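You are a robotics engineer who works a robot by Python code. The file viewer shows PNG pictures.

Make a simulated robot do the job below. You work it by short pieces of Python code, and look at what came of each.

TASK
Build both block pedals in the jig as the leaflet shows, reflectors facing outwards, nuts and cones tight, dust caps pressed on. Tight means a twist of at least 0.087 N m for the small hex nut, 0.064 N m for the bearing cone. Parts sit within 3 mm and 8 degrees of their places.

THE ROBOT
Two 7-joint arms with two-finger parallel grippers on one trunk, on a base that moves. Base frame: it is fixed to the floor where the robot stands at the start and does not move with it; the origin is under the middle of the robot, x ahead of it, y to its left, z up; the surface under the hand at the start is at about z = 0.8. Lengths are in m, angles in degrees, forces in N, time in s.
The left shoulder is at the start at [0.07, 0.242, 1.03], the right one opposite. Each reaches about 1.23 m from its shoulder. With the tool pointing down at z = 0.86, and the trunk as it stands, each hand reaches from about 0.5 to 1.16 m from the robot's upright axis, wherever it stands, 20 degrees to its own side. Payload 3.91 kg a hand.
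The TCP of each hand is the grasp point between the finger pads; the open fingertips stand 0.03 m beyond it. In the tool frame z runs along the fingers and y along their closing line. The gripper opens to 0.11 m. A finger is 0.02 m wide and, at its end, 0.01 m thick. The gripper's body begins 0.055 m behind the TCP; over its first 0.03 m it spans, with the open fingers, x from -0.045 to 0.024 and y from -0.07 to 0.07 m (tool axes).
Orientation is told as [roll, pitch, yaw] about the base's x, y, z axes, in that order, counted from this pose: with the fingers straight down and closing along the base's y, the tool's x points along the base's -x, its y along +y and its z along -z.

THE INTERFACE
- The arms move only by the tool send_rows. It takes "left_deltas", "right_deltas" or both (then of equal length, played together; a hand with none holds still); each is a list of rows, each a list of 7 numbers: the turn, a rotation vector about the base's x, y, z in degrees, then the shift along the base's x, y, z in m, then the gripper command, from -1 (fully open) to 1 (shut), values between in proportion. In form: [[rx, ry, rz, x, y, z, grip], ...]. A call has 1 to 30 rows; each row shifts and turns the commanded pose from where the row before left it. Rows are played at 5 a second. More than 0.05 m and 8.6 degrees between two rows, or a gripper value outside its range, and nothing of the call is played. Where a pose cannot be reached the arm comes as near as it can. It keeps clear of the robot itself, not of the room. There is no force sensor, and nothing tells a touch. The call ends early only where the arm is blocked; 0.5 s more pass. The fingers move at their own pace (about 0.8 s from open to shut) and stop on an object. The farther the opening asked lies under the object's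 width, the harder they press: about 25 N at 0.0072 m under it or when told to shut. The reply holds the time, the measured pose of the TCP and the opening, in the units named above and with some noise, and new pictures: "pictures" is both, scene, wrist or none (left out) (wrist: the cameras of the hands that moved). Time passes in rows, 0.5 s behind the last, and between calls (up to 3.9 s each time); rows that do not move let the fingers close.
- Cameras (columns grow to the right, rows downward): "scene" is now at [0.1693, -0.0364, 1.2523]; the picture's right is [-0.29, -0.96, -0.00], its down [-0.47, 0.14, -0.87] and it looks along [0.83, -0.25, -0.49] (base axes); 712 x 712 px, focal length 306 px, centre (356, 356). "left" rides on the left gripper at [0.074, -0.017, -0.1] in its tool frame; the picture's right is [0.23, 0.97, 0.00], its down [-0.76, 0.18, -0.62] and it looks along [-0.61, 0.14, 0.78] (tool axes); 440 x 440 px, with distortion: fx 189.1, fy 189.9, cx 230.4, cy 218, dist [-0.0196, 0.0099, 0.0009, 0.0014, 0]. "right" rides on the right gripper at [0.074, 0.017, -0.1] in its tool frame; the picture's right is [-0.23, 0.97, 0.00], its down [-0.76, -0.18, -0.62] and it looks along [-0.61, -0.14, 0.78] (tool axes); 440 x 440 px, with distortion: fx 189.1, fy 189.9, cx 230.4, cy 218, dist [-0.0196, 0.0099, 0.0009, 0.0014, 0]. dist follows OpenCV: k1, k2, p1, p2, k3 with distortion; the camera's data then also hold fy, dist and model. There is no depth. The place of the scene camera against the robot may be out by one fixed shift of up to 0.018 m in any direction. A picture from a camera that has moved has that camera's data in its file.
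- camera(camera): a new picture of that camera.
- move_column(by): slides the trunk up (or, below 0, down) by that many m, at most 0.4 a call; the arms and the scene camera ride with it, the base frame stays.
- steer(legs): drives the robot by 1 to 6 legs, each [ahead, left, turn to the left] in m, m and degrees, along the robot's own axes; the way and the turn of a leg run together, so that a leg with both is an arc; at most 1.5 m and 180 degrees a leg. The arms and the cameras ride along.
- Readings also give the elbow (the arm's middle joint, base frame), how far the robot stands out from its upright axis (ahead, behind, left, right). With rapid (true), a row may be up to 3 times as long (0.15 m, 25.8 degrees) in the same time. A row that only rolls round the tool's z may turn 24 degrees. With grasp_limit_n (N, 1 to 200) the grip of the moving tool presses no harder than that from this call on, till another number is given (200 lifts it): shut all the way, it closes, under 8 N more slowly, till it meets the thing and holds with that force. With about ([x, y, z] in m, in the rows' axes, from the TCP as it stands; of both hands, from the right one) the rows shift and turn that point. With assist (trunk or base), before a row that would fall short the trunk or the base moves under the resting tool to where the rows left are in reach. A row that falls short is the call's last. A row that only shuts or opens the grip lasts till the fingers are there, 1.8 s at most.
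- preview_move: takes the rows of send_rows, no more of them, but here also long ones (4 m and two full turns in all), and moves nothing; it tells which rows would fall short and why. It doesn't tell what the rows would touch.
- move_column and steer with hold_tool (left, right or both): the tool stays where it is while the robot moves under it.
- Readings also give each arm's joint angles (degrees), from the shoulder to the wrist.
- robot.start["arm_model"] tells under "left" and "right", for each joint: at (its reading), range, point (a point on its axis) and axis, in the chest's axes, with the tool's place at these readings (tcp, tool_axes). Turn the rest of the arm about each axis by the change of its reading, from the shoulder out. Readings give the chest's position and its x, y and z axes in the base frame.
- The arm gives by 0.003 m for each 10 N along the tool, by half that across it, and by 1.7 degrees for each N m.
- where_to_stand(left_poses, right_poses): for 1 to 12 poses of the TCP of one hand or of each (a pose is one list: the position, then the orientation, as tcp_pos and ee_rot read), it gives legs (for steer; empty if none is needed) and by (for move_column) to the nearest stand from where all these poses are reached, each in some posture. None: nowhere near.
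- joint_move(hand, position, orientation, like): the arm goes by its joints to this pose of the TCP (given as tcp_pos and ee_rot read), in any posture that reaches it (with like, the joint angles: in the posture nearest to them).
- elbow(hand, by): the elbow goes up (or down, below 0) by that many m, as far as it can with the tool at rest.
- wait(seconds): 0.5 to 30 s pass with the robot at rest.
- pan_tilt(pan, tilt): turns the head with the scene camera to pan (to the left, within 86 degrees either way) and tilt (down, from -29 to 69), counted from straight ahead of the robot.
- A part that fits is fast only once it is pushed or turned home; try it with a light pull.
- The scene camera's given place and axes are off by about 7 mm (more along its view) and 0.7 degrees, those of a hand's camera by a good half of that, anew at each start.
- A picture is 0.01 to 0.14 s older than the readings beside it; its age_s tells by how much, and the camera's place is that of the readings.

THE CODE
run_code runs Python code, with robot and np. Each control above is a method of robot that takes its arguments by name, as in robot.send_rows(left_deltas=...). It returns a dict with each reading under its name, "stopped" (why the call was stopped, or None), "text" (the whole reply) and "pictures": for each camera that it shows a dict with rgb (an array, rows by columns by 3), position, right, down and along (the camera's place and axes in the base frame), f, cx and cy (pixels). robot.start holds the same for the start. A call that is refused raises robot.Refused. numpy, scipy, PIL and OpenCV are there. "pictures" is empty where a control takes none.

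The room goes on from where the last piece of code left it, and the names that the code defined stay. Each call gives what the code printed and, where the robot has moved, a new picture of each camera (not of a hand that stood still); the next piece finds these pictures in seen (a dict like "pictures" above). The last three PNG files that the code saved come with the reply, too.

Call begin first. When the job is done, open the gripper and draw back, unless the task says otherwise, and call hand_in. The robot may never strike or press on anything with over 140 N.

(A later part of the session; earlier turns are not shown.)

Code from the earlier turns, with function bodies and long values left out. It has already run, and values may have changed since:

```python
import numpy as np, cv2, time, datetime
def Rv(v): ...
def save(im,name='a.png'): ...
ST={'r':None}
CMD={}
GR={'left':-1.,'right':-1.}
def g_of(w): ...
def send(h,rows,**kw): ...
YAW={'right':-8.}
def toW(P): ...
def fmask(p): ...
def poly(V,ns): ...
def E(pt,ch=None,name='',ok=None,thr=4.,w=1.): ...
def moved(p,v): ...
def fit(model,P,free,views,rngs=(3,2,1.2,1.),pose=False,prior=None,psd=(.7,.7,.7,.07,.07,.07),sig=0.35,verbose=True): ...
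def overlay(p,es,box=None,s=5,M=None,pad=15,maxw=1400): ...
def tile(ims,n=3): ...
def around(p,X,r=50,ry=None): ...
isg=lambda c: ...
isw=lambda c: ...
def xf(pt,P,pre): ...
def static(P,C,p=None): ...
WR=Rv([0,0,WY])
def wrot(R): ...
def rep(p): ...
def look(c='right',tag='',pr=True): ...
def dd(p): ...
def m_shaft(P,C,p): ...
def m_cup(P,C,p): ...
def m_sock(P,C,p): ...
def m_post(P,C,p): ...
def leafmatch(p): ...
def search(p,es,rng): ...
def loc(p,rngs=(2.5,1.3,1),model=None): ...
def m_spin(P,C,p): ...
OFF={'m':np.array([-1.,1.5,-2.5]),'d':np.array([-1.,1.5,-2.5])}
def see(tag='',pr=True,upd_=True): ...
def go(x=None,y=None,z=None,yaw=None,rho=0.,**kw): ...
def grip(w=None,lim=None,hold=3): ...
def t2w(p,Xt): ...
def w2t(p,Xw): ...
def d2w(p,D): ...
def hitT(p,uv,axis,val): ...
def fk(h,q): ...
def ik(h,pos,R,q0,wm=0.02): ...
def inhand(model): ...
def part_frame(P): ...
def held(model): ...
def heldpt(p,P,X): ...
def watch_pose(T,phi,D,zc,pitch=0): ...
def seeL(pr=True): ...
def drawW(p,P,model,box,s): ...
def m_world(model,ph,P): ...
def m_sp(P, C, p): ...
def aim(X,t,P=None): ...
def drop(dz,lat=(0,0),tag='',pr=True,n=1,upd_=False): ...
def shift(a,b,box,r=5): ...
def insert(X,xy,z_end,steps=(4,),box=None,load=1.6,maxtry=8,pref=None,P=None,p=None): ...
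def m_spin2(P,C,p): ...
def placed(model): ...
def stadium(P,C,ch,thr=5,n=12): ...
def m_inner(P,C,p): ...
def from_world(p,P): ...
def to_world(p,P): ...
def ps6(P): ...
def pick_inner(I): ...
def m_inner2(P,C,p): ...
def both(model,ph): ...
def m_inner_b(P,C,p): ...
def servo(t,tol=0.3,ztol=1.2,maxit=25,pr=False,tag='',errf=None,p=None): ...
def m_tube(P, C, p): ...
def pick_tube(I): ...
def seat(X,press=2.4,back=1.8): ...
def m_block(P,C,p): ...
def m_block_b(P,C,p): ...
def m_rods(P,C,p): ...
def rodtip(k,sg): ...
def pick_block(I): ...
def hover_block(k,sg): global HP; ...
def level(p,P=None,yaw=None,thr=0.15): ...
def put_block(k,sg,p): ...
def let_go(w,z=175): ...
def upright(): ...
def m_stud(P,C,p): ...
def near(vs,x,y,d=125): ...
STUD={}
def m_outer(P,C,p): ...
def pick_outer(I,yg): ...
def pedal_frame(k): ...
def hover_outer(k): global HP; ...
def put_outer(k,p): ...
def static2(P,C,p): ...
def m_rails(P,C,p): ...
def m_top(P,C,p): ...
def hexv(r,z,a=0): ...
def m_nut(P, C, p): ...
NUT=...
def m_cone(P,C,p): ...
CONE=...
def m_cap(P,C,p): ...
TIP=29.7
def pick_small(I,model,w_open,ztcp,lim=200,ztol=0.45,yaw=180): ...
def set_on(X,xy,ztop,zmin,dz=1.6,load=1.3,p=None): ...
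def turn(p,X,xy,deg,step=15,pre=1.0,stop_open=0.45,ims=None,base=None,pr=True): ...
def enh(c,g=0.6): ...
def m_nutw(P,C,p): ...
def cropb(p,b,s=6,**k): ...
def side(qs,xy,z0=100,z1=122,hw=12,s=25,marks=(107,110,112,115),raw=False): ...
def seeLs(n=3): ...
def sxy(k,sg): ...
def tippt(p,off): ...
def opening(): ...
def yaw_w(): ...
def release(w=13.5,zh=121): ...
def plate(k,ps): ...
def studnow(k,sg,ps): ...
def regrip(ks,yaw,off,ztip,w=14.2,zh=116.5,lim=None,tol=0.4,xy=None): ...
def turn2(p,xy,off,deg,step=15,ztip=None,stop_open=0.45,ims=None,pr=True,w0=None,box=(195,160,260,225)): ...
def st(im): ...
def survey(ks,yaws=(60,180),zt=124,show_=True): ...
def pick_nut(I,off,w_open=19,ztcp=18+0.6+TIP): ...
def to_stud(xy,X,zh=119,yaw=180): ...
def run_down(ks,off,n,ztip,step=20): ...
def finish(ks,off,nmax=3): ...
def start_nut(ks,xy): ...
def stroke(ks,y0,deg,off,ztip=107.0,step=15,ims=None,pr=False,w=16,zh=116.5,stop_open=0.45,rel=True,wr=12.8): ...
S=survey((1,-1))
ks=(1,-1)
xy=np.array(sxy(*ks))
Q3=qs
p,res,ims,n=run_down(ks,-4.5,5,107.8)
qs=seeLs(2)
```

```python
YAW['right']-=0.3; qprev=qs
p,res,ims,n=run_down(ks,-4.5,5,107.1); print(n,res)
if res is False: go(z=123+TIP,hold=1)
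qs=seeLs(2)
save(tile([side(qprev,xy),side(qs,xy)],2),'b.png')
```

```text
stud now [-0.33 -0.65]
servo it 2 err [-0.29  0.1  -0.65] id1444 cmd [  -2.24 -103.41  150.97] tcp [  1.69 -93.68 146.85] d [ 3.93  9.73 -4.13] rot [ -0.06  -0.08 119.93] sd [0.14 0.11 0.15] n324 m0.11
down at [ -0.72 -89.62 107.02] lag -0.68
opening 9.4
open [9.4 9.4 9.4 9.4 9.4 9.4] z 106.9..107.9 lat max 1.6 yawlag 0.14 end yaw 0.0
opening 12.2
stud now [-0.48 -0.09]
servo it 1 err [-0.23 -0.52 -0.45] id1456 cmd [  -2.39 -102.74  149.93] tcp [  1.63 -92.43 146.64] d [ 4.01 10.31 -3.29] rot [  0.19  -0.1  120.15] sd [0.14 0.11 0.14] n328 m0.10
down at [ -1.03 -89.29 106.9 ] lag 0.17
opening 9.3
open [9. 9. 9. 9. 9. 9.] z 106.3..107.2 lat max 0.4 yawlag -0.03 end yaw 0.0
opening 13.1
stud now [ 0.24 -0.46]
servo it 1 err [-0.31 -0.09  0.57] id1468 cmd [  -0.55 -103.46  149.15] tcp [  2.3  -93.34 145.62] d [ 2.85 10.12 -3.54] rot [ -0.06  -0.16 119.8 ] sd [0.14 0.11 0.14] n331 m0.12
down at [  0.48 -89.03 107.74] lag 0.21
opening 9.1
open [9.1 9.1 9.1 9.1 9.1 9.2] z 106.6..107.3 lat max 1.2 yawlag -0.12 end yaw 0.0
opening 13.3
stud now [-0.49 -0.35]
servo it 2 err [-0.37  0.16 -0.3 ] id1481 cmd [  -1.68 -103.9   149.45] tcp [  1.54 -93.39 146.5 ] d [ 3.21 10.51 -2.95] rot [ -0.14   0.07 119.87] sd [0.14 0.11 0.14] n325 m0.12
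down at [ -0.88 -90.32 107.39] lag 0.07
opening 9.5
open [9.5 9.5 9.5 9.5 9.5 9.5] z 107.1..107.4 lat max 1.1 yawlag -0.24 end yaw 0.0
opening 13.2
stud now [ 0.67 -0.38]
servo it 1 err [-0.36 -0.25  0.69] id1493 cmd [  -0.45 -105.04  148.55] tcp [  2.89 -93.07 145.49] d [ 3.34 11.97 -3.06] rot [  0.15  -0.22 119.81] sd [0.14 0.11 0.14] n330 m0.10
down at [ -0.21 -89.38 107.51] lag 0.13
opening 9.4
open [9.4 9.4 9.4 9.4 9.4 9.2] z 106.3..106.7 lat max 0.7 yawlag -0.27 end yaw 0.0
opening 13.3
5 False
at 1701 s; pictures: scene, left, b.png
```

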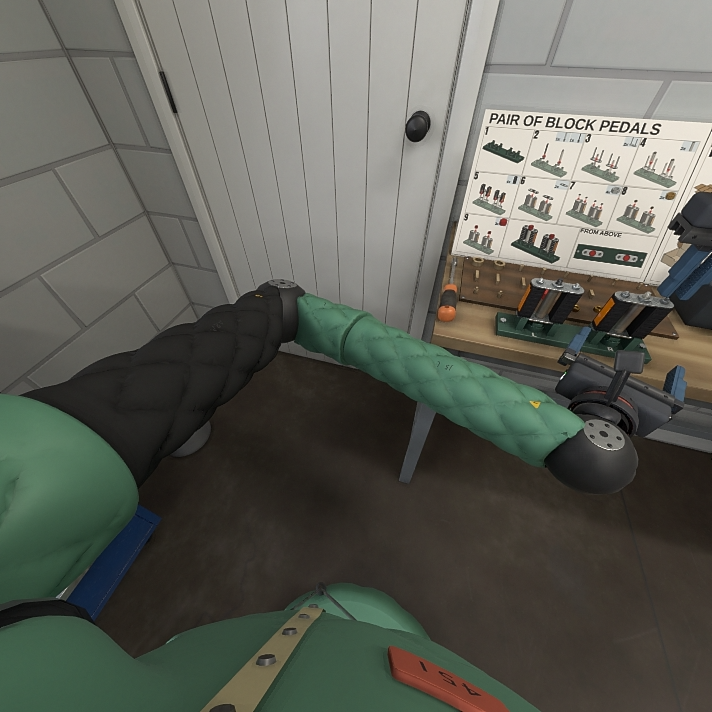

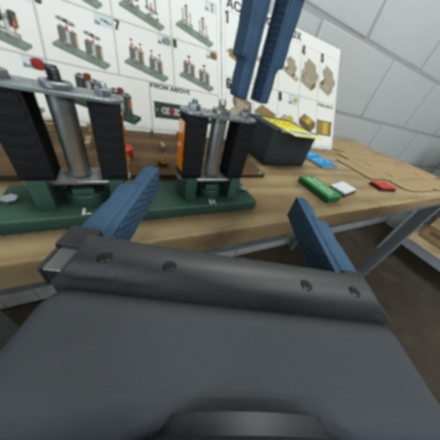

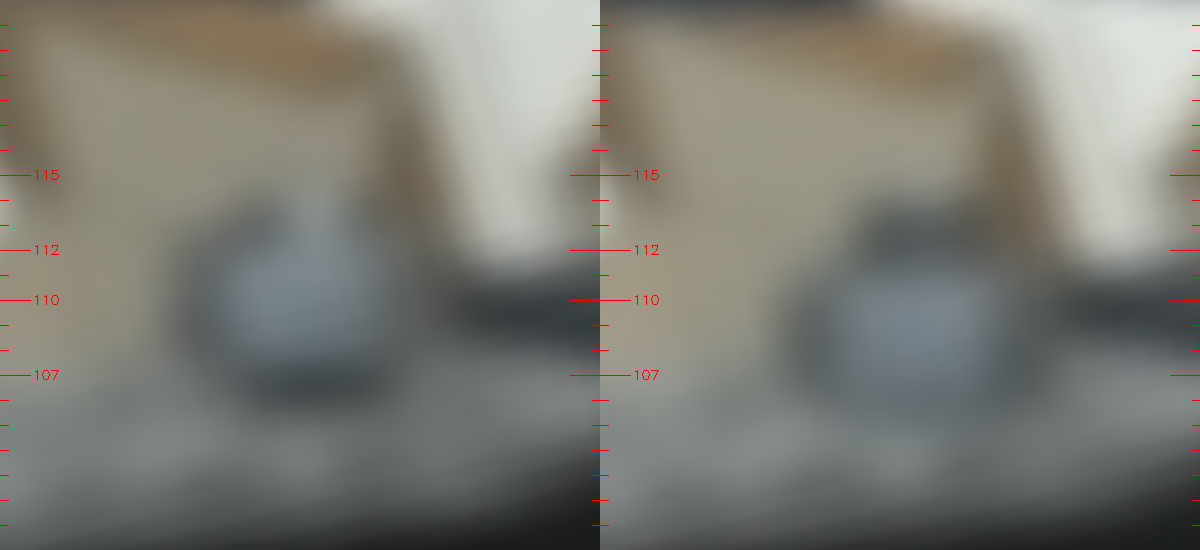

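```python
YAW['right']-=0.3
qprev=qs
p,res,ims=finish(ks,-4.5)
if res: release(13.5,123)
qs=seeLs(2)
save(tile([side(qprev,xy),side(qs,xy)],2),'b.png')
if ims: save(tile(ims,6),'c.png')
```

```text
stud now [-0.52 -0.89]
servo it 1 err [-0.33  0.14 -0.34] id1507 cmd [  -1.45 -106.3   149.19] tcp [  1.74 -93.96 146.52] d [ 3.2  12.34 -2.67] rot [  0.27  -0.27 120.  ] sd [0.14 0.11 0.14] n323 m0.11
down at [ -0.32 -90.16 107.16] lag -0.31
opening 9.5
open [9.5 9.5 9.5 9.5 9.5 9.5 9.5 9.5 9.5 9.5 9.5 9.2] z 106.8..107.3 lat max 1.0 yawlag 0.14 end yaw 0.0
opening 12.5
 yawlag [ 0.1 -0.1 -0.1  0.2  0.1  0.3  0.1  0.   0.2  0.3  0.2  0.4]
stud now [-0.64 -0.57]
servo it 1 err [-0.36 -0.55  0.69] id1525 cmd [  -1.47 -105.96  148.84] tcp [  1.54 -92.88 145.51] d [ 3.01 13.08 -3.33] rot [  0.15  -0.04 119.9 ] sd [0.14 0.11 0.15] n329 m0.11
down at [ -0.73 -88.9  105.79] lag -0.67
opening 9.6
RESISTS
open [ 9.6  9.6  9.6  9.6  9.6  9.6  9.7 10.1] z 105.9..106.7 lat max 1.1 yawlag 0.28 end yaw 40.0
 yawlag [0.1 0.4 0.4 0.2 0.4 0.3 0.2 0.3]
yaw   35.0 e -0.88 -0.35 z 106.30 lag -1.21 open 10.3 yawlag  0.49
RESISTS
opening 13.3
at 1739 s; pictures: scene, right, b.png, c.png
```

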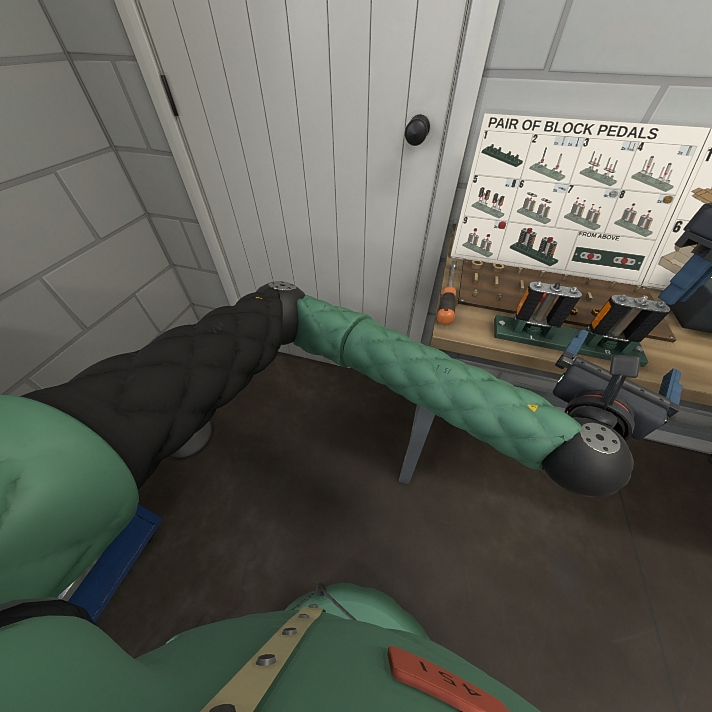

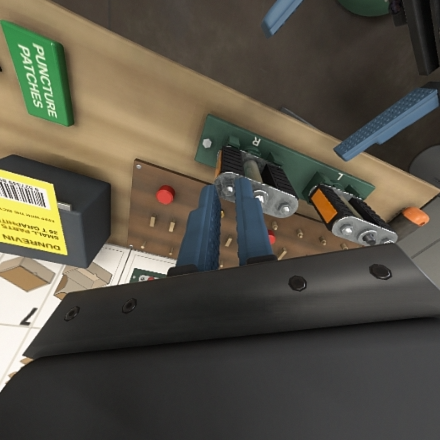

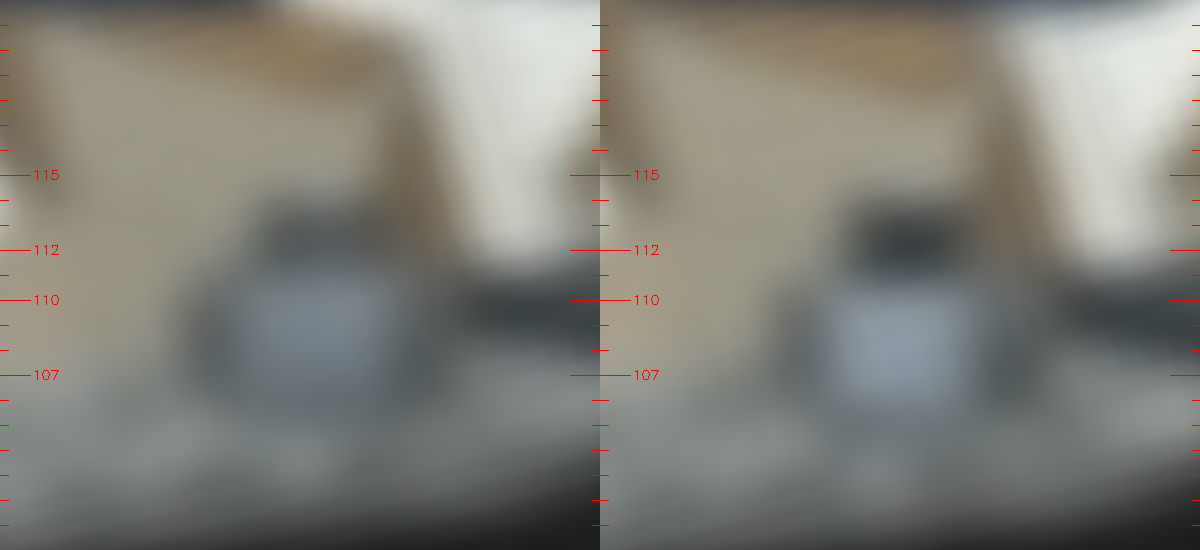

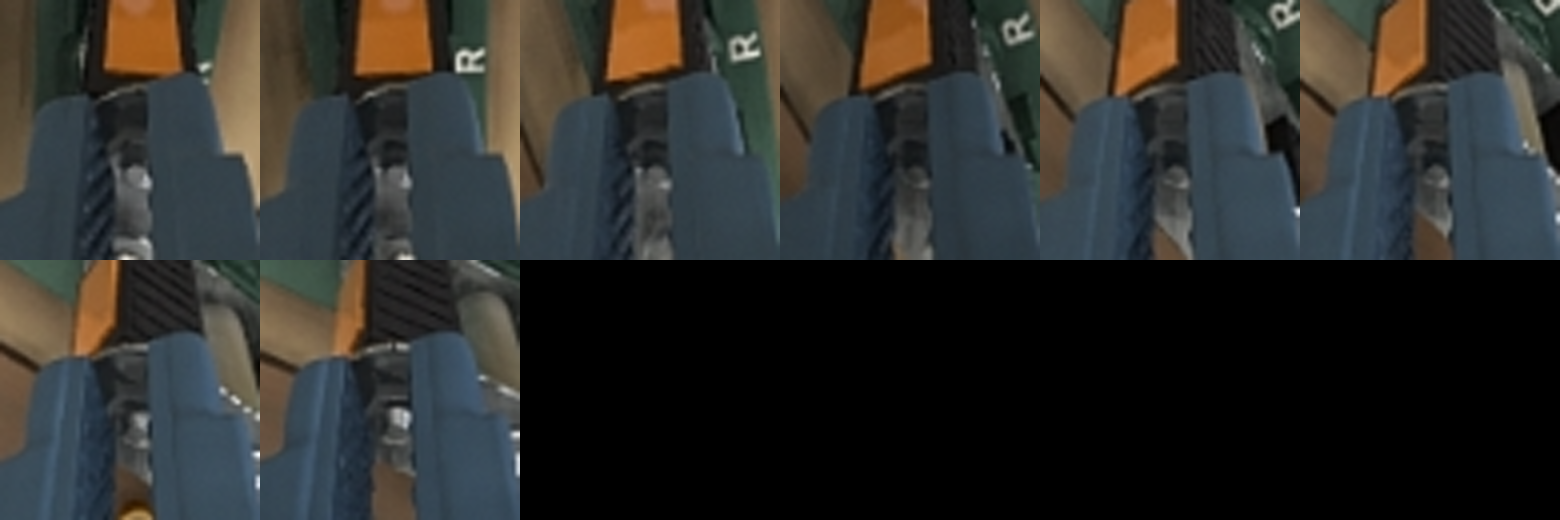

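```python
print(STUD[(1,0)],STUD[(0,0)])
go(z=130+TIP,hold=0)
def survey0(k,yaws=(60,180),zt=128):
    xy=np.array(sxy(k,0)); vs=[]
    for yw in yaws:
        t=xy+6*np.array([np.cos(np.radians(yw)),np.sin(np.radians(yw))])
        go(t[0],t[1],zt+TIP,yw,grip=g_of(0.03),hold=2); vs.append(see())
    S=dict(STUD[(k,0)]); S['zb']=109.8
    for v in vs: fit(m_stud,dict(S),['x','y'],[v],rngs=(2,1.2,1))
    S=fit(m_stud,S,['x','y','t'],vs,rngs=(2,1.2,1))
    print('by plate',[np.round(studnow(k,0,[v]),2) for v in vs])
    save(tile([overlay(v,m_stud(S,toW(v['position']),v),around(v,(S['x'],S['y'],112),22),16) for v in vs],len(vs)),'s.png')
    return S
S=survey0(1)
go(z=165,hold=0); go(72,-46,165,180,grip=g_of(0.06),hold=0); go(z=70,step=0.02); p=see()
save(enh(cropb(p,[165,130,295,200],12,grid=0),.8),'c.png')
```

```text
{'x': -0.05, 'y': -61.9, 't': np.float64(117.43386679409085), 'r': np.float64(4.262898601023872), 'c': 0.9, 'zb': 108, 'ch': None, 'wb': 0} {'x': 0.1, 'y': 61.9, 't': np.float64(117.47653832343939), 'r': np.float64(4.181027840709301), 'c': 0.9, 'zb': 108, 'ch': None, 'wb': 0}
id1541 cmd [  0.7  -69.4  160.67] tcp [  3.98 -56.08 157.88] d [ 3.29 13.33 -2.79] rot [ 0.33 -0.02 60.07] sd [0.11 0.13 0.14] n346 m0.10
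id1542 cmd [ -8.72 -74.85 160.6 ] tcp [ -5.89 -62.56 157.52] d [ 2.83 12.29 -3.08] rot [  -0.03   -0.12 -179.74] sd [0.17 0.15 0.13] n258 m0.18
x=-0.12(0.11) y=-62.00(0.11) | n [20] med 0.08
x=0.26(0.13) y=-61.58(0.11) | n [20] med 0.22
x=0.04(0.08) y=-61.76(0.08) t=116.95(0.19) | n [20, 20] med 0.11
by plate [array([ -0.25, -62.59]), array([  0.12, -61.99])]
id1543 cmd [ 69.27 -58.69  72.97] tcp [ 71.62 -46.15  67.4 ] d [ 2.35 12.53 -5.57] rot [  -0.11   -0.08 -179.89] sd [0.06 0.06 0.05] n245 m0.14
at 1747 s; pictures: scene, right, s.png, c.png
```

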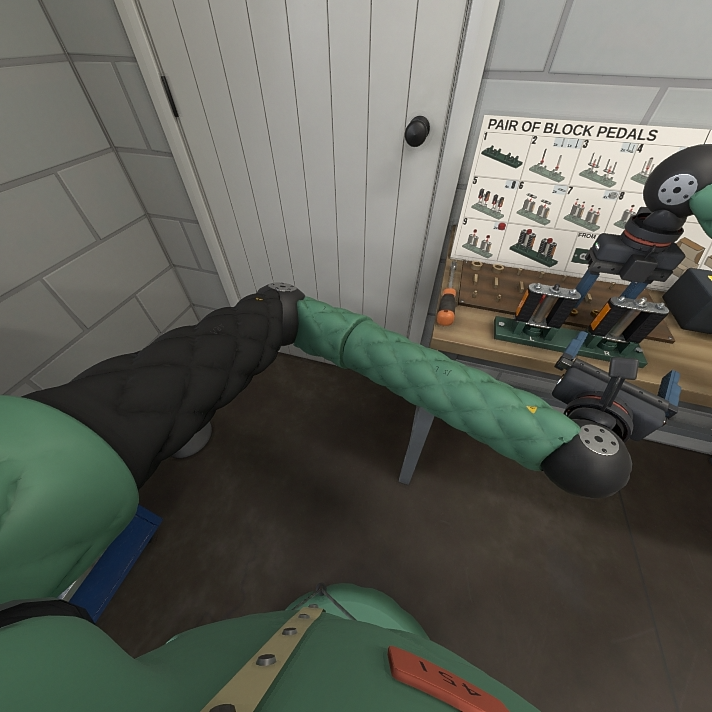

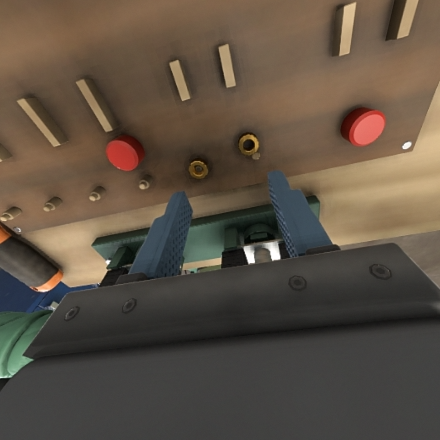

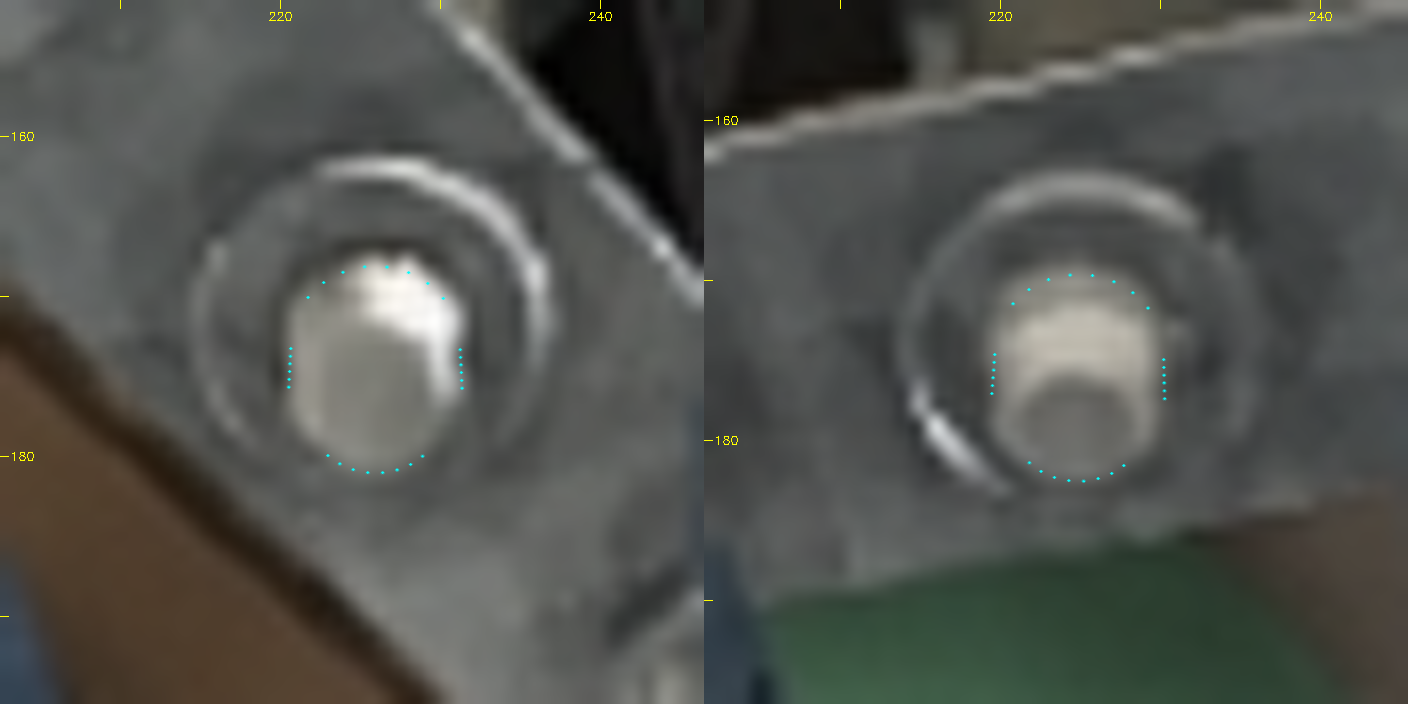

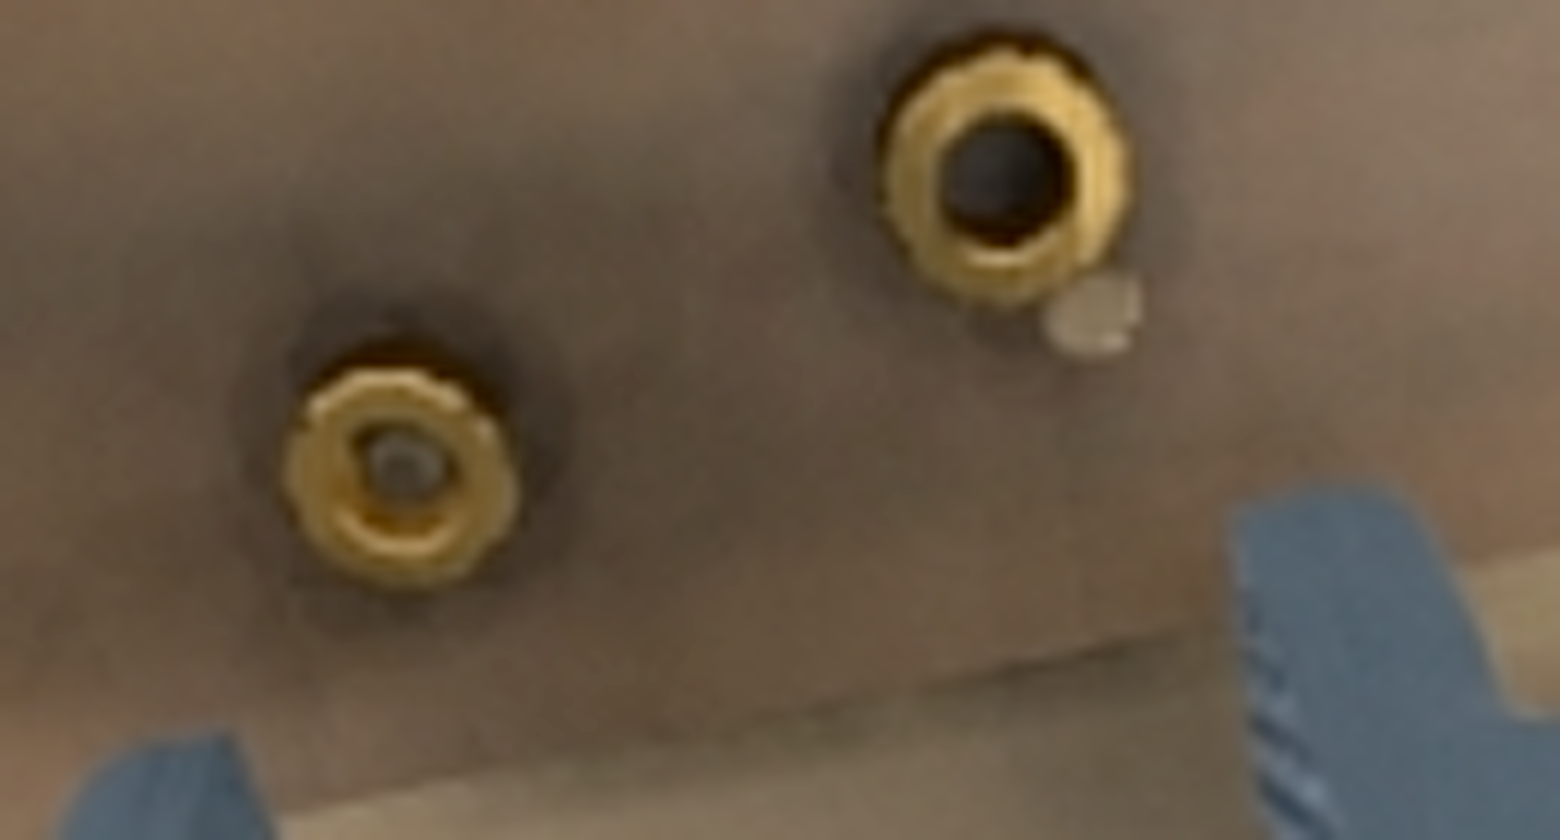

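```python
for i in (0,1): CONE[i]=fit(placed(m_cone),dict(CONE[i]),['x','y'],[p],rngs=(1.5,1))
def pick_round(I,model,w_open,ztcp,yaw=180,lim=200,zhi=160,direct=False):
    a=np.radians(yaw); tgt=lambda I,z:(I['x']-.35*np.sin(a),I['y']+.35*np.cos(a),z)
    if not direct: go(z=zhi,hold=0); go(I['x'],I['y'],zhi,yaw,grip=g_of(w_open/1000),hold=0)
    go(I['x'],I['y'],ztcp+24,yaw,grip=g_of(w_open/1000),step=0.015); p=servo(tgt(I,ztcp+22),1.0,1.5)
    I=fit(placed(model),dict(I),['x','y'],[p],rngs=(1.5,1))
    go(z=ztcp+3,step=0.005); p=servo(tgt(I,ztcp),0.5,0.5,maxit=30)
    grip(None,lim); p1=see(); H=from_world(p1,I); print('from pick',ps6(H))
    go(z=ztcp+22,step=0.002); p2=see(); print(opening())
    H2=fit(held(model),dict(H),['x','y'],[p2],rngs=(2,1.2,1))
    b=[190,145,265,225]
    save(tile([cropb(p,b,7),cropb(p1,b,7),overlay(p2,held(model)(H2,None,p2),b,7)]),'k.png')
    return H,H2,p2
H,H2,p=pick_round(CONE[1],m_cone,23,9.3+TIP,yaw=192,direct=True)
```

```text
x=85.33(0.11) y=-24.28(0.10) | n [34] med 0.28
x=95.39(0.08) y=-67.84(0.08) | n [42] med 0.14
servo it 2 err [-0.6   0.5   0.21] id1546 cmd [ 93.52 -81.04  63.41] tcp [ 96.07 -68.68  60.79] d [ 2.55 12.36 -2.63] rot [   0.18    0.06 -168.19] sd [0.07 0.07 0.05] n216 m0.13
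x=95.01(0.11) y=-67.83(0.11) | n [42] med 0.37
servo it 14 err [ 0.01 -0.24 -0.1 ] id1561 cmd [ 93.16 -80.53  42.43] tcp [ 95.07 -67.93  39.1 ] d [ 1.91 12.6  -3.33] rot [   0.19    0.06 -168.18] sd [0.05 0.06 0.05] n188 m0.14
opening 14.2
id1562 cmd [ 93.16 -80.53  42.43] tcp [ 94.87 -68.15  39.24] d [ 1.71 12.38 -3.18] rot [   0.04   -0.02 -167.88] sd [0.06 0.06 0.05] n192 m0.18
from pick [ -0.21  -0.3  -23.52   0.03   0.07 167.88]
id1563 cmd [ 93.16 -80.53  64.37] tcp [ 96.62 -68.03  61.32] d [ 3.46 12.5  -3.05] rot [   0.05   -0.01 -167.88] sd [0.07 0.07 0.05] n234 m0.16
14.200000000000001
x=-0.15(0.11) y=-0.45(0.11) | n [31] med 0.31
at 1762 s; pictures: scene, right, k.png
```

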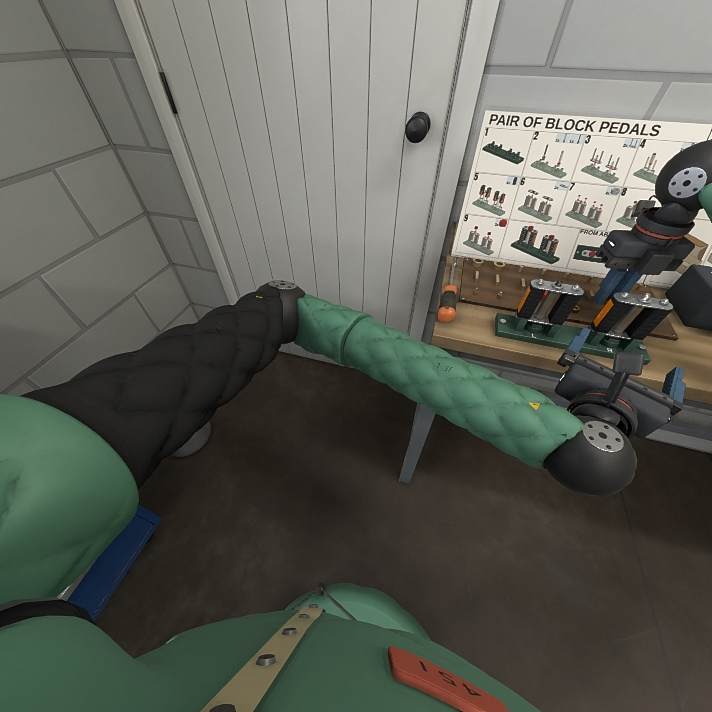

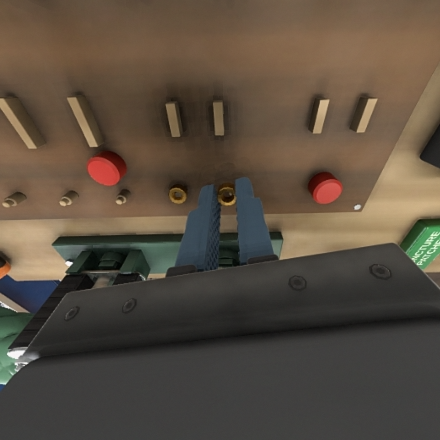

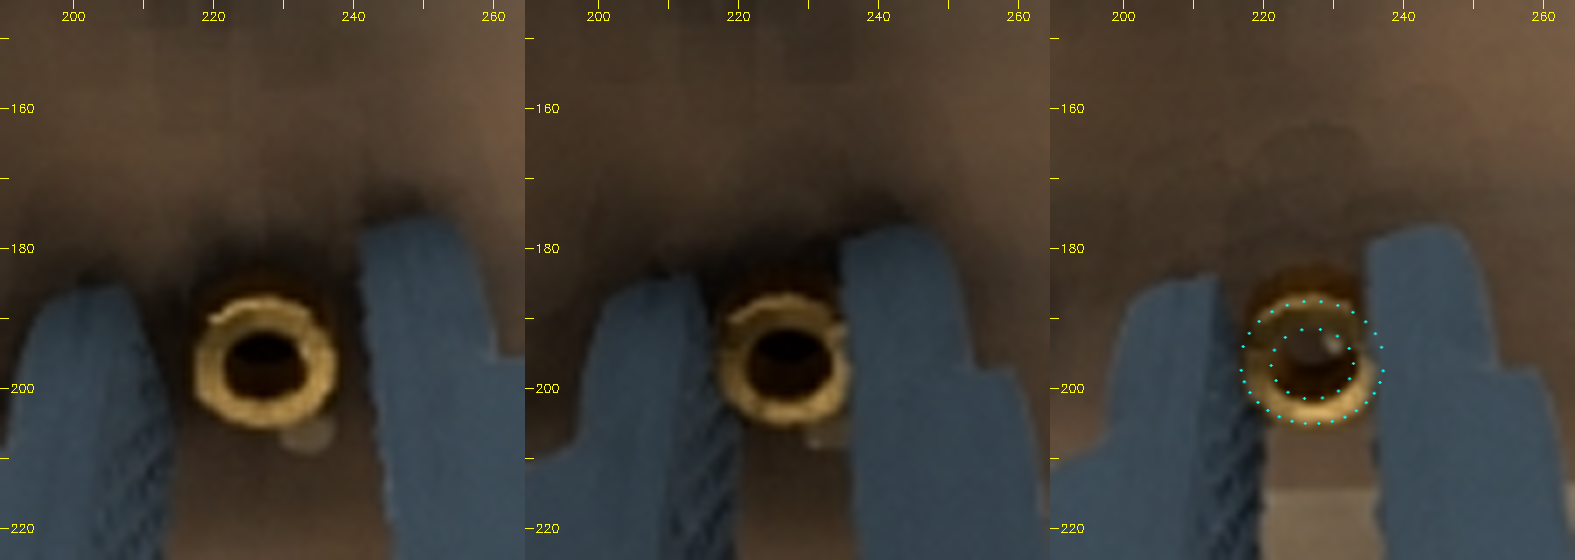

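```python
HP=dict(H2); HP.update(x=-0.25,y=-0.4,rx=0,ry=0,rz=180); cb=(0,0,-7.8)
xy=np.array([0.05,-61.75])
go(z=165,hold=0); go(xy[0],xy[1],165,155,hold=0); go(z=123+7.8-HP['z'],step=0.008); p=see(); qs=seeLs(3); print(heldpt(p,HP,cb))
save(tile([side(qs,xy,z0=104,z1=136,hw=16,s=22,marks=(110,115,120,125,130)),cropb(p,[190,145,265,225],8)],2),'b.png')
```

```text
id1564 cmd [ -2.41 -74.24 157.57] tcp [  0.01 -61.73 154.62] d [ 2.42 12.5  -2.95] rot [  0.25  -0.12 155.16] sd [0.16 0.11 0.13] n318 m0.14
[  0.2837 -61.5732 123.2899]
at 1767 s; pictures: scene, right, b.png
```

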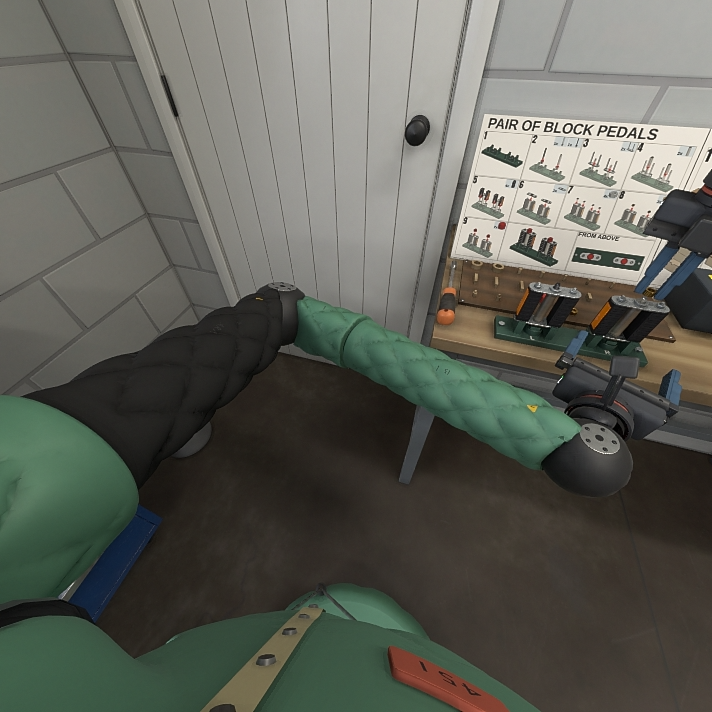

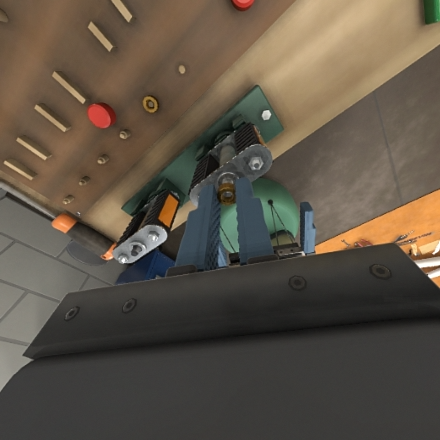

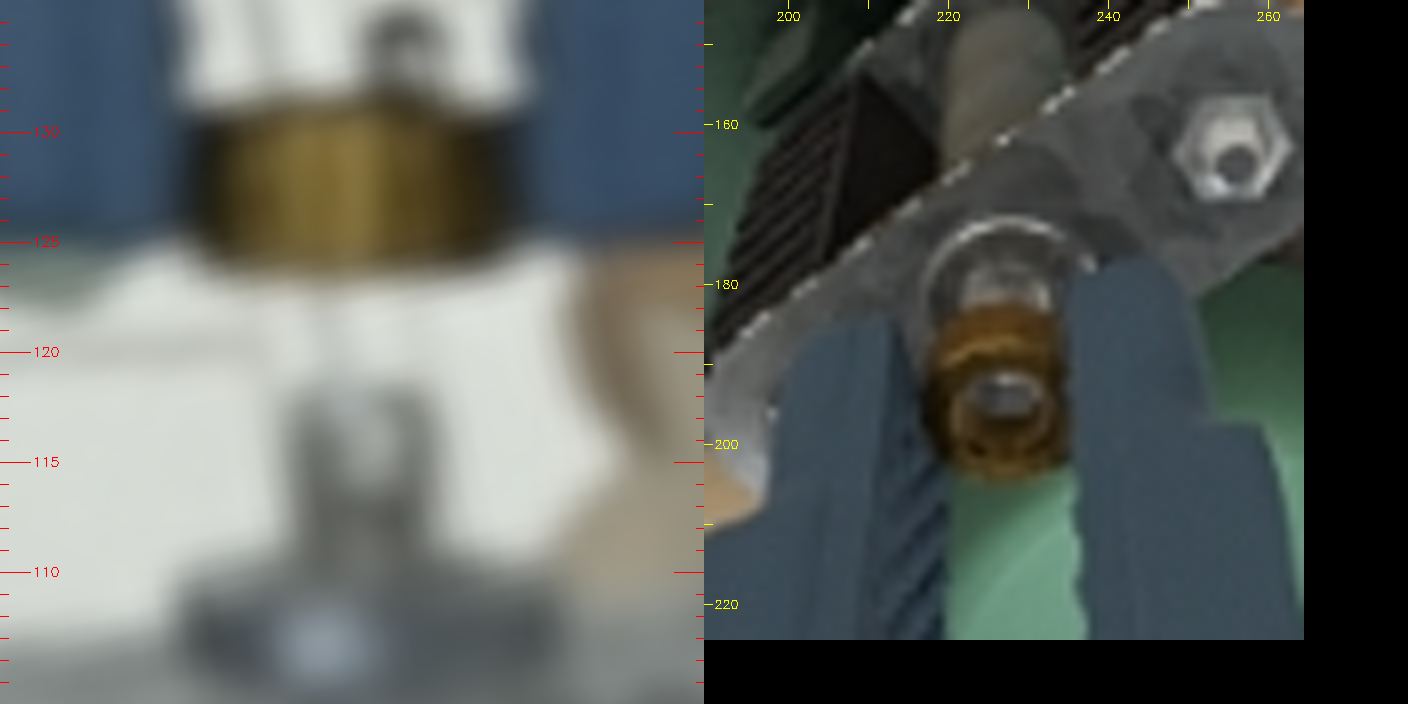

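```python
go(yaw=205); p=see()
print([k for k in ST['r'].keys()], np.round(ST['r'].get('right_joints',ST['r'].get('right_joint_angles',0)),1))
print([ (np.round(j['range'],0)) for j in robot.start['arm_model']['right']['joints']] if 'joints' in robot.start['arm_model']['right'] else robot.start['arm_model']['right'].keys())
p=set_on(cb,xy,117.4,111,p=p); q=seeL(False)
save(tile([side(q,xy,z0=104,z1=130,hw=16,s=22,marks=(110,115,120,125)),cropb(p,[190,145,265,225],7)],2),'b.png')
```

```text
id1568 cmd [ -2.41 -74.24 157.57] tcp [  0.3  -61.52 154.47] d [ 2.71 12.72 -3.1 ] rot [   0.02   -0.12 -155.14] sd [0.17 0.19 0.12] n237 m0.15
['stopped', 'text', 'time', 'left_tcp_pos', 'left_ee_rot', 'left_opening', 'left_joint angles', 'left_elbow', 'right_tcp_pos', 'right_ee_rot', 'right_opening', 'right_joint angles', 'right_elbow', "right joints allow a turn about the tool's z of", 'trunk travel left (down, up)', 'robot x, y, heading', 'stands out', 'chest position', 'chest axes', 'head pan, tilt', 'pictures'] 0
dict_keys(['at', 'range', 'point', 'axis', 'slides', 'tcp', 'tool_axes'])
servo it 2 err [ 0.01 -0.03 -0.56] id1570 cmd [ -2.6 -75.  152.3] tcp [  0.05 -62.16 150.98] d [ 2.65 12.85 -1.32] rot [   0.     -0.13 -155.22] sd [0.16 0.18 0.12] n228 m0.14
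   at [  0.04 -61.72 119.66] lag 0.75 open 0.0142
   at [  0.14 -61.42 115.83] lag 0.12 open 0.0142
   at [  0.08 -61.66 114.59] lag 0.48 open 0.0142
   at [  0.48 -61.56 114.56] lag 2.05 open 0.0142
at 1771 s; pictures: scene, right, b.png
```

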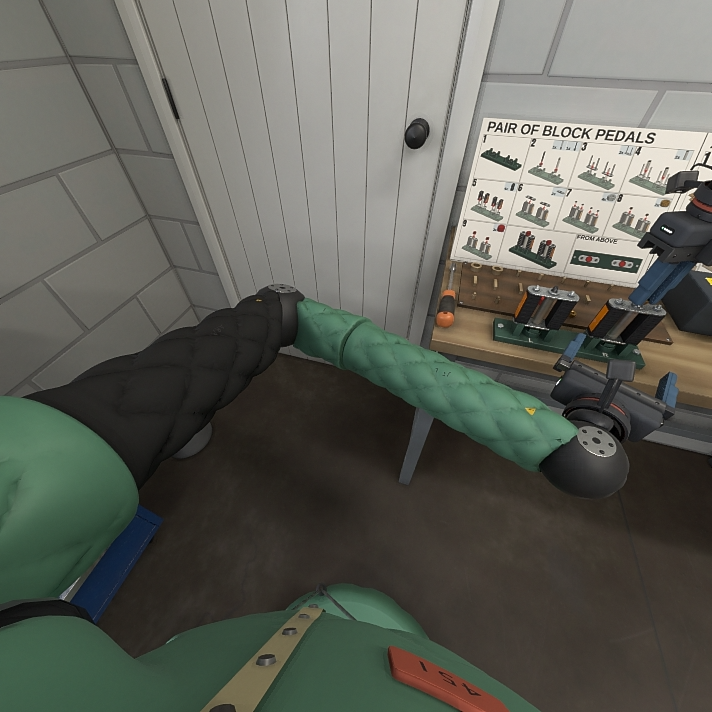

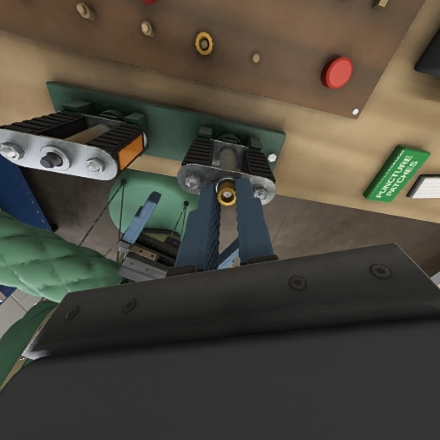

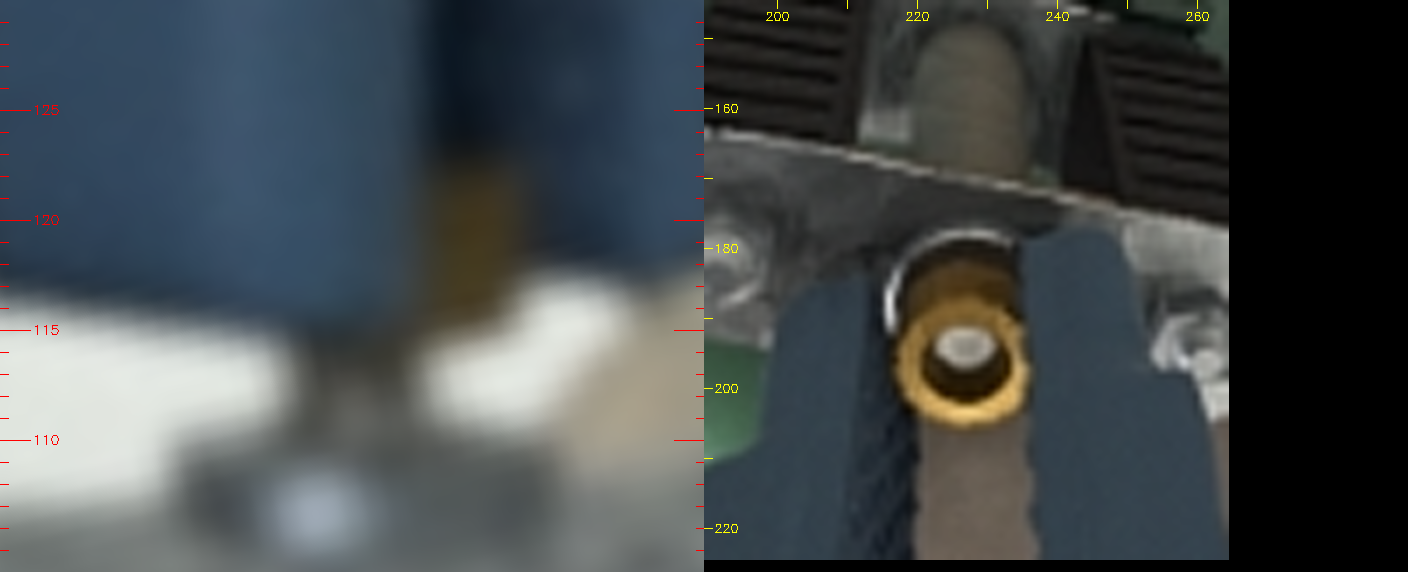

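```python
JK="right joints allow a turn about the tool's z of"
print(ST['r'][JK])
def turn3(p,xy,off,deg,step=20,pitch=1.1,pre=0.35,ims=None,stop_open=0.45,box=(205,172,250,215),ps=None):
    base=OFF['m'].copy(); o=base.copy(); w0=opening(); done=0; log=[]; z0=tippt(p,off)[2]-pre
    while done<abs(deg)-1e-6:
        a=min(step,abs(deg)-done); sgn=-np.sign(deg)
        c=tippt(p,off); f=c-toW(p['tp']); fn=Rv([0,0,sgn*a])@f
        o[:2]=np.clip(o[:2]+0.55*(dd(p)[:2]-o[:2]),base[:2]-2.5,base[:2]+2.5)
        dv=np.r_[np.array(xy)-fn[:2]-o[:2]-toW(CMD['right'][0])[:2],0]; lag=dd(p)[2]-base[2]
        dv[2]=np.clip(0.4*(z0+sgn*pitch*(done+a)/360-c[2]),-.4,.4) if abs(lag)<1.5 else 0.3*np.sign(lag)
        n=int(np.ceil(a/7.6)); g=GR['right']
        r=send('right',[[0,0,sgn*a/n,*(WR@dv/1000/n),g]]*n+[[0]*6+[g]]); YAW['right']+=sgn*a; done+=a
        p=see(pr=False,upd_=False); c=tippt(p,off); w=opening()
        yl=(wrot(p['tR'])[2]-yaw_w()+180)%360-180
        log.append((yaw_w(),*c,dd(p)[2]-base[2],w,yl))
        if ims is not None: ims.append(enh(cropb(p,box,5,grid=0),.7))
        if ps is not None: ps.append(p)
        if r['stopped'] or abs(w-w0)>stop_open+.3 or abs(yl)>1.3: print('STOP',r['stopped']); break
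    OFF['m'][:2]=o[:2]; log=np.array(log)
    print('yaw',log[:,0].round(0),'\n z',log[:,3].round(1),'\n lag',log[:,4].round(1),'\n open',log[:,5].round(1),'\n yawlag',log[:,6].round(1),'lat max %.1f'%np.hypot(log[:,1]-xy[0],log[:,2]-xy[1]).max())
    return p,done,log
ims=[]; p,done,log=turn3(p,xy,0.25,300,ims=ims); print(ST['r'][JK])
save(tile(ims,8),'c.png')
grip(19,hold=2); go(z=125+TIP,step=0.005,hold=1); qs=seeLs(2); C0=qs
def sideC(qs,xy): return side(qs,xy,z0=104,z1=126,hw=13,s=24,marks=(110,115,120,125))
save(sideC(qs,xy),'b.png')
```

```text
[310.0, -20.0]
yaw [185. 165. 145. 125. 105.  85.  65.  45.  25.   5. -15. -35. -55. -75. -95.] 
 z [116.  116.  115.7 115.6 115.6 115.3 115.1 115.3 115.3 115.6 115.4 115.3 115.1 115.1 115. ] 
 lag [1.6 1.3 1.1 1.  1.1 0.8 0.6 0.7 0.7 1.  1.  1.  0.9 1.  0.9] 
 open [14.2 14.2 14.2 14.2 14.2 14.2 14.2 14.2 14.2 14.2 14.2 14.2 14.2 14.2 14.2] 
 yawlag [ 0.2  0.2 -0.  -0.1  0.3 -0.1 -0.   0.2 -0.1  0.2 -0.   0.2 -0.2 -0.  -0.2] lat max 1.3
[10.0, -320.0]
opening 18.9
at 1788 s; pictures: scene, right, c.png, b.png
```

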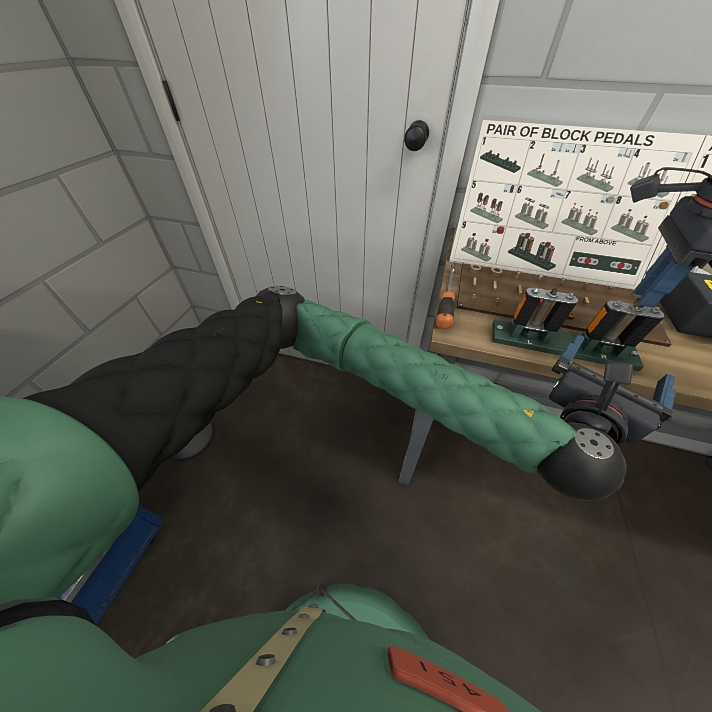

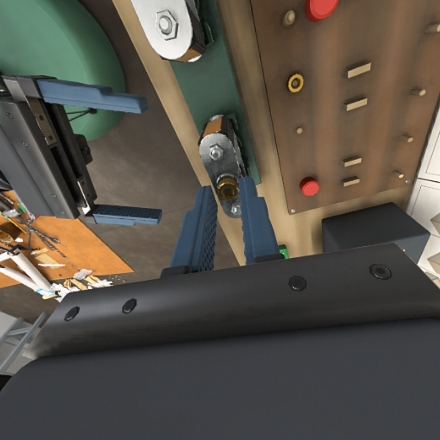

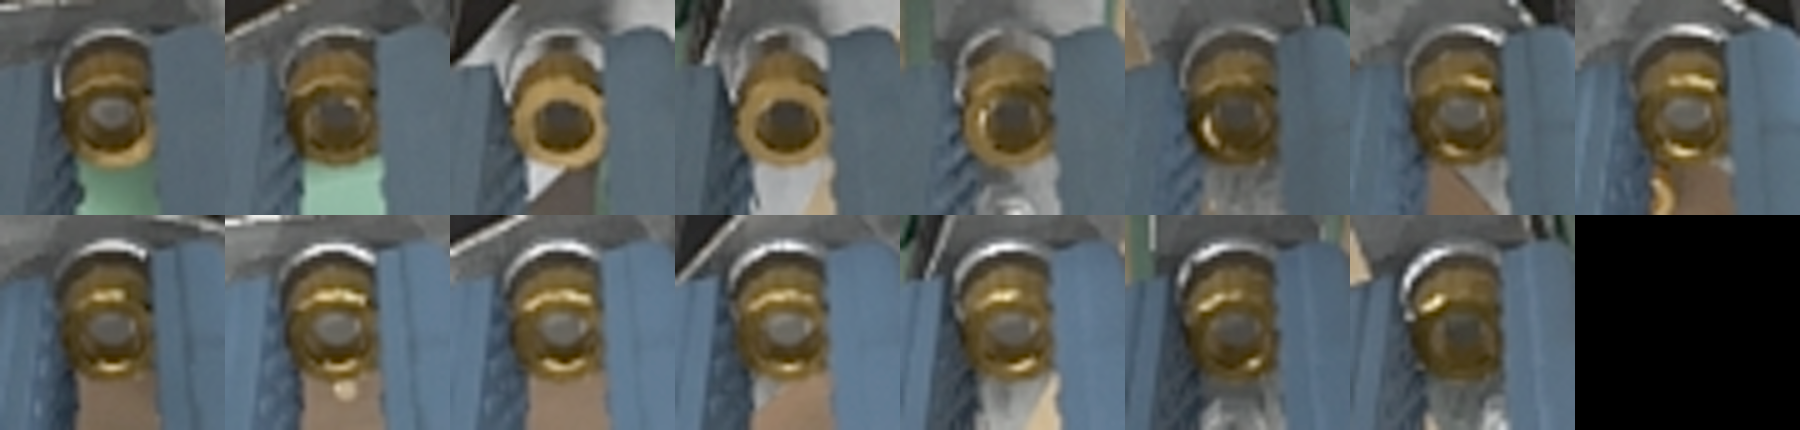

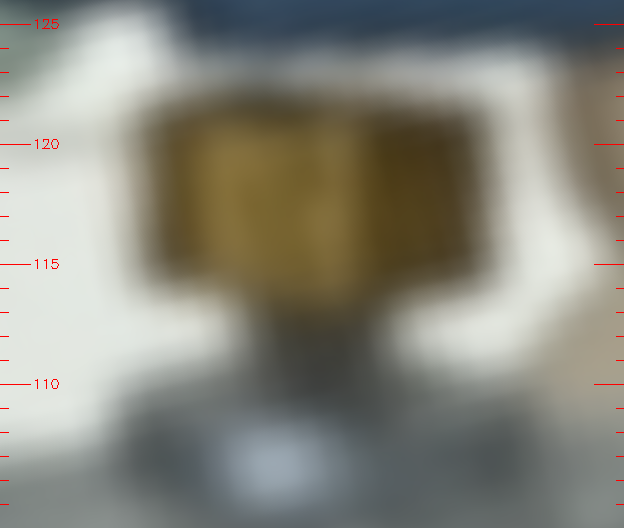

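```python
def cstroke(k,ztip,deg=300,y0=205,step=20,ims=None,rel=True,ps=None,pitch=1.1):
    xy=np.array(sxy(k,0)); p,ok=regrip((k,0),y0,0,ztip,w=20,zh=124.5,tol=0.7)
    if not ok: return p,0,None
    p,done,log=turn3(p,xy,0,deg,step=step,ims=ims,ps=ps,pitch=pitch)
    if rel and done>=deg-1e-6: grip(19,hold=2); go(z=125+TIP,step=0.005,hold=1)
    return p,done,log
STUD[(1,0)].update(x=0.0,y=-61.85)
for zt in (114.0,113.2):
    ims=[]; p,done,log=cstroke(1,zt,ims=ims)
    if done<299: break
qs=seeLs(2); save(tile([sideC(C0,xy),sideC(qs,xy)],2),'b.png')
if ims: save(tile(ims,8),'c.png')
```

```text
servo it 2 err [-0.07  0.49  0.66] id1594 cmd [ -3.69 -74.02 156.13] tcp [  0.15 -62.73 153.54] d [ 3.84 11.3  -2.59] rot [  -0.07    0.18 -155.29] sd [0.17 0.18 0.11] n225 m0.13
down at [ -1.26 -62.14 114.4 ] lag 0.84
opening 14.5
yaw [185. 165. 145. 125. 105.  85.  65.  45.  25.   5. -15. -35. -55. -75. -95.] 
 z [113.7 113.8 113.4 113.3 113.3 112.9 112.7 113.1 113.  113.1 113.  112.9 112.8 112.8 112.7] 
 lag [0.3 0.6 0.5 0.6 0.7 0.5 0.3 0.6 0.6 0.9 1.  1.1 1.1 1.3 1.3] 
 open [14.5 14.5 14.5 14.5 14.5 14.5 14.5 14.5 14.5 14.5 14.5 14.5 14.5 14.5 14.5] 
 yawlag [-0.2 -0.2 -0.4 -0.4 -0.3 -0.2 -0.2 -0.2 -0.4 -0.4 -0.3 -0.1 -0.7 -0.5 -0.2] lat max 1.3
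opening 19.4
servo it 0 err [-0.59 -0.05 -0.41] id1614 cmd [ -2.64 -73.66 156.85] tcp [  0.83 -62.18 154.61] d [ 3.46 11.48 -2.25] rot [  -0.18   -0.12 -155.6 ] sd [0.17 0.18 0.12] n240 m0.12
down at [  0.47 -61.45 112.8 ] lag 0.05
opening 14.3
yaw [185. 165. 145. 125. 105.  85.  65.  45.  25.   5. -15. -35. -55. -75. -95.] 
 z [113.  113.  112.7 112.6 112.6 112.2 112.2 112.5 112.3 112.4 112.4 112.1 112.1 112.2 112.1] 
 lag [0.4 0.6 0.5 0.6 0.7 0.5 0.4 0.7 0.7 0.9 1.1 1.  1.1 1.3 1.4] 
 open [14.3 14.3 14.3 14.3 14.3 14.3 14.3 14.3 14.3 14.3 14.3 14.3 14.3 14.3 14.3] 
 yawlag [-0.6 -0.9 -0.9 -0.6 -0.7 -0.7 -0.5 -0.8 -0.6 -0.6 -0.6 -0.6 -0.9 -0.7 -0.8] lat max 0.9
opening 19.3
at 1847 s; pictures: scene, b.png, c.png
```

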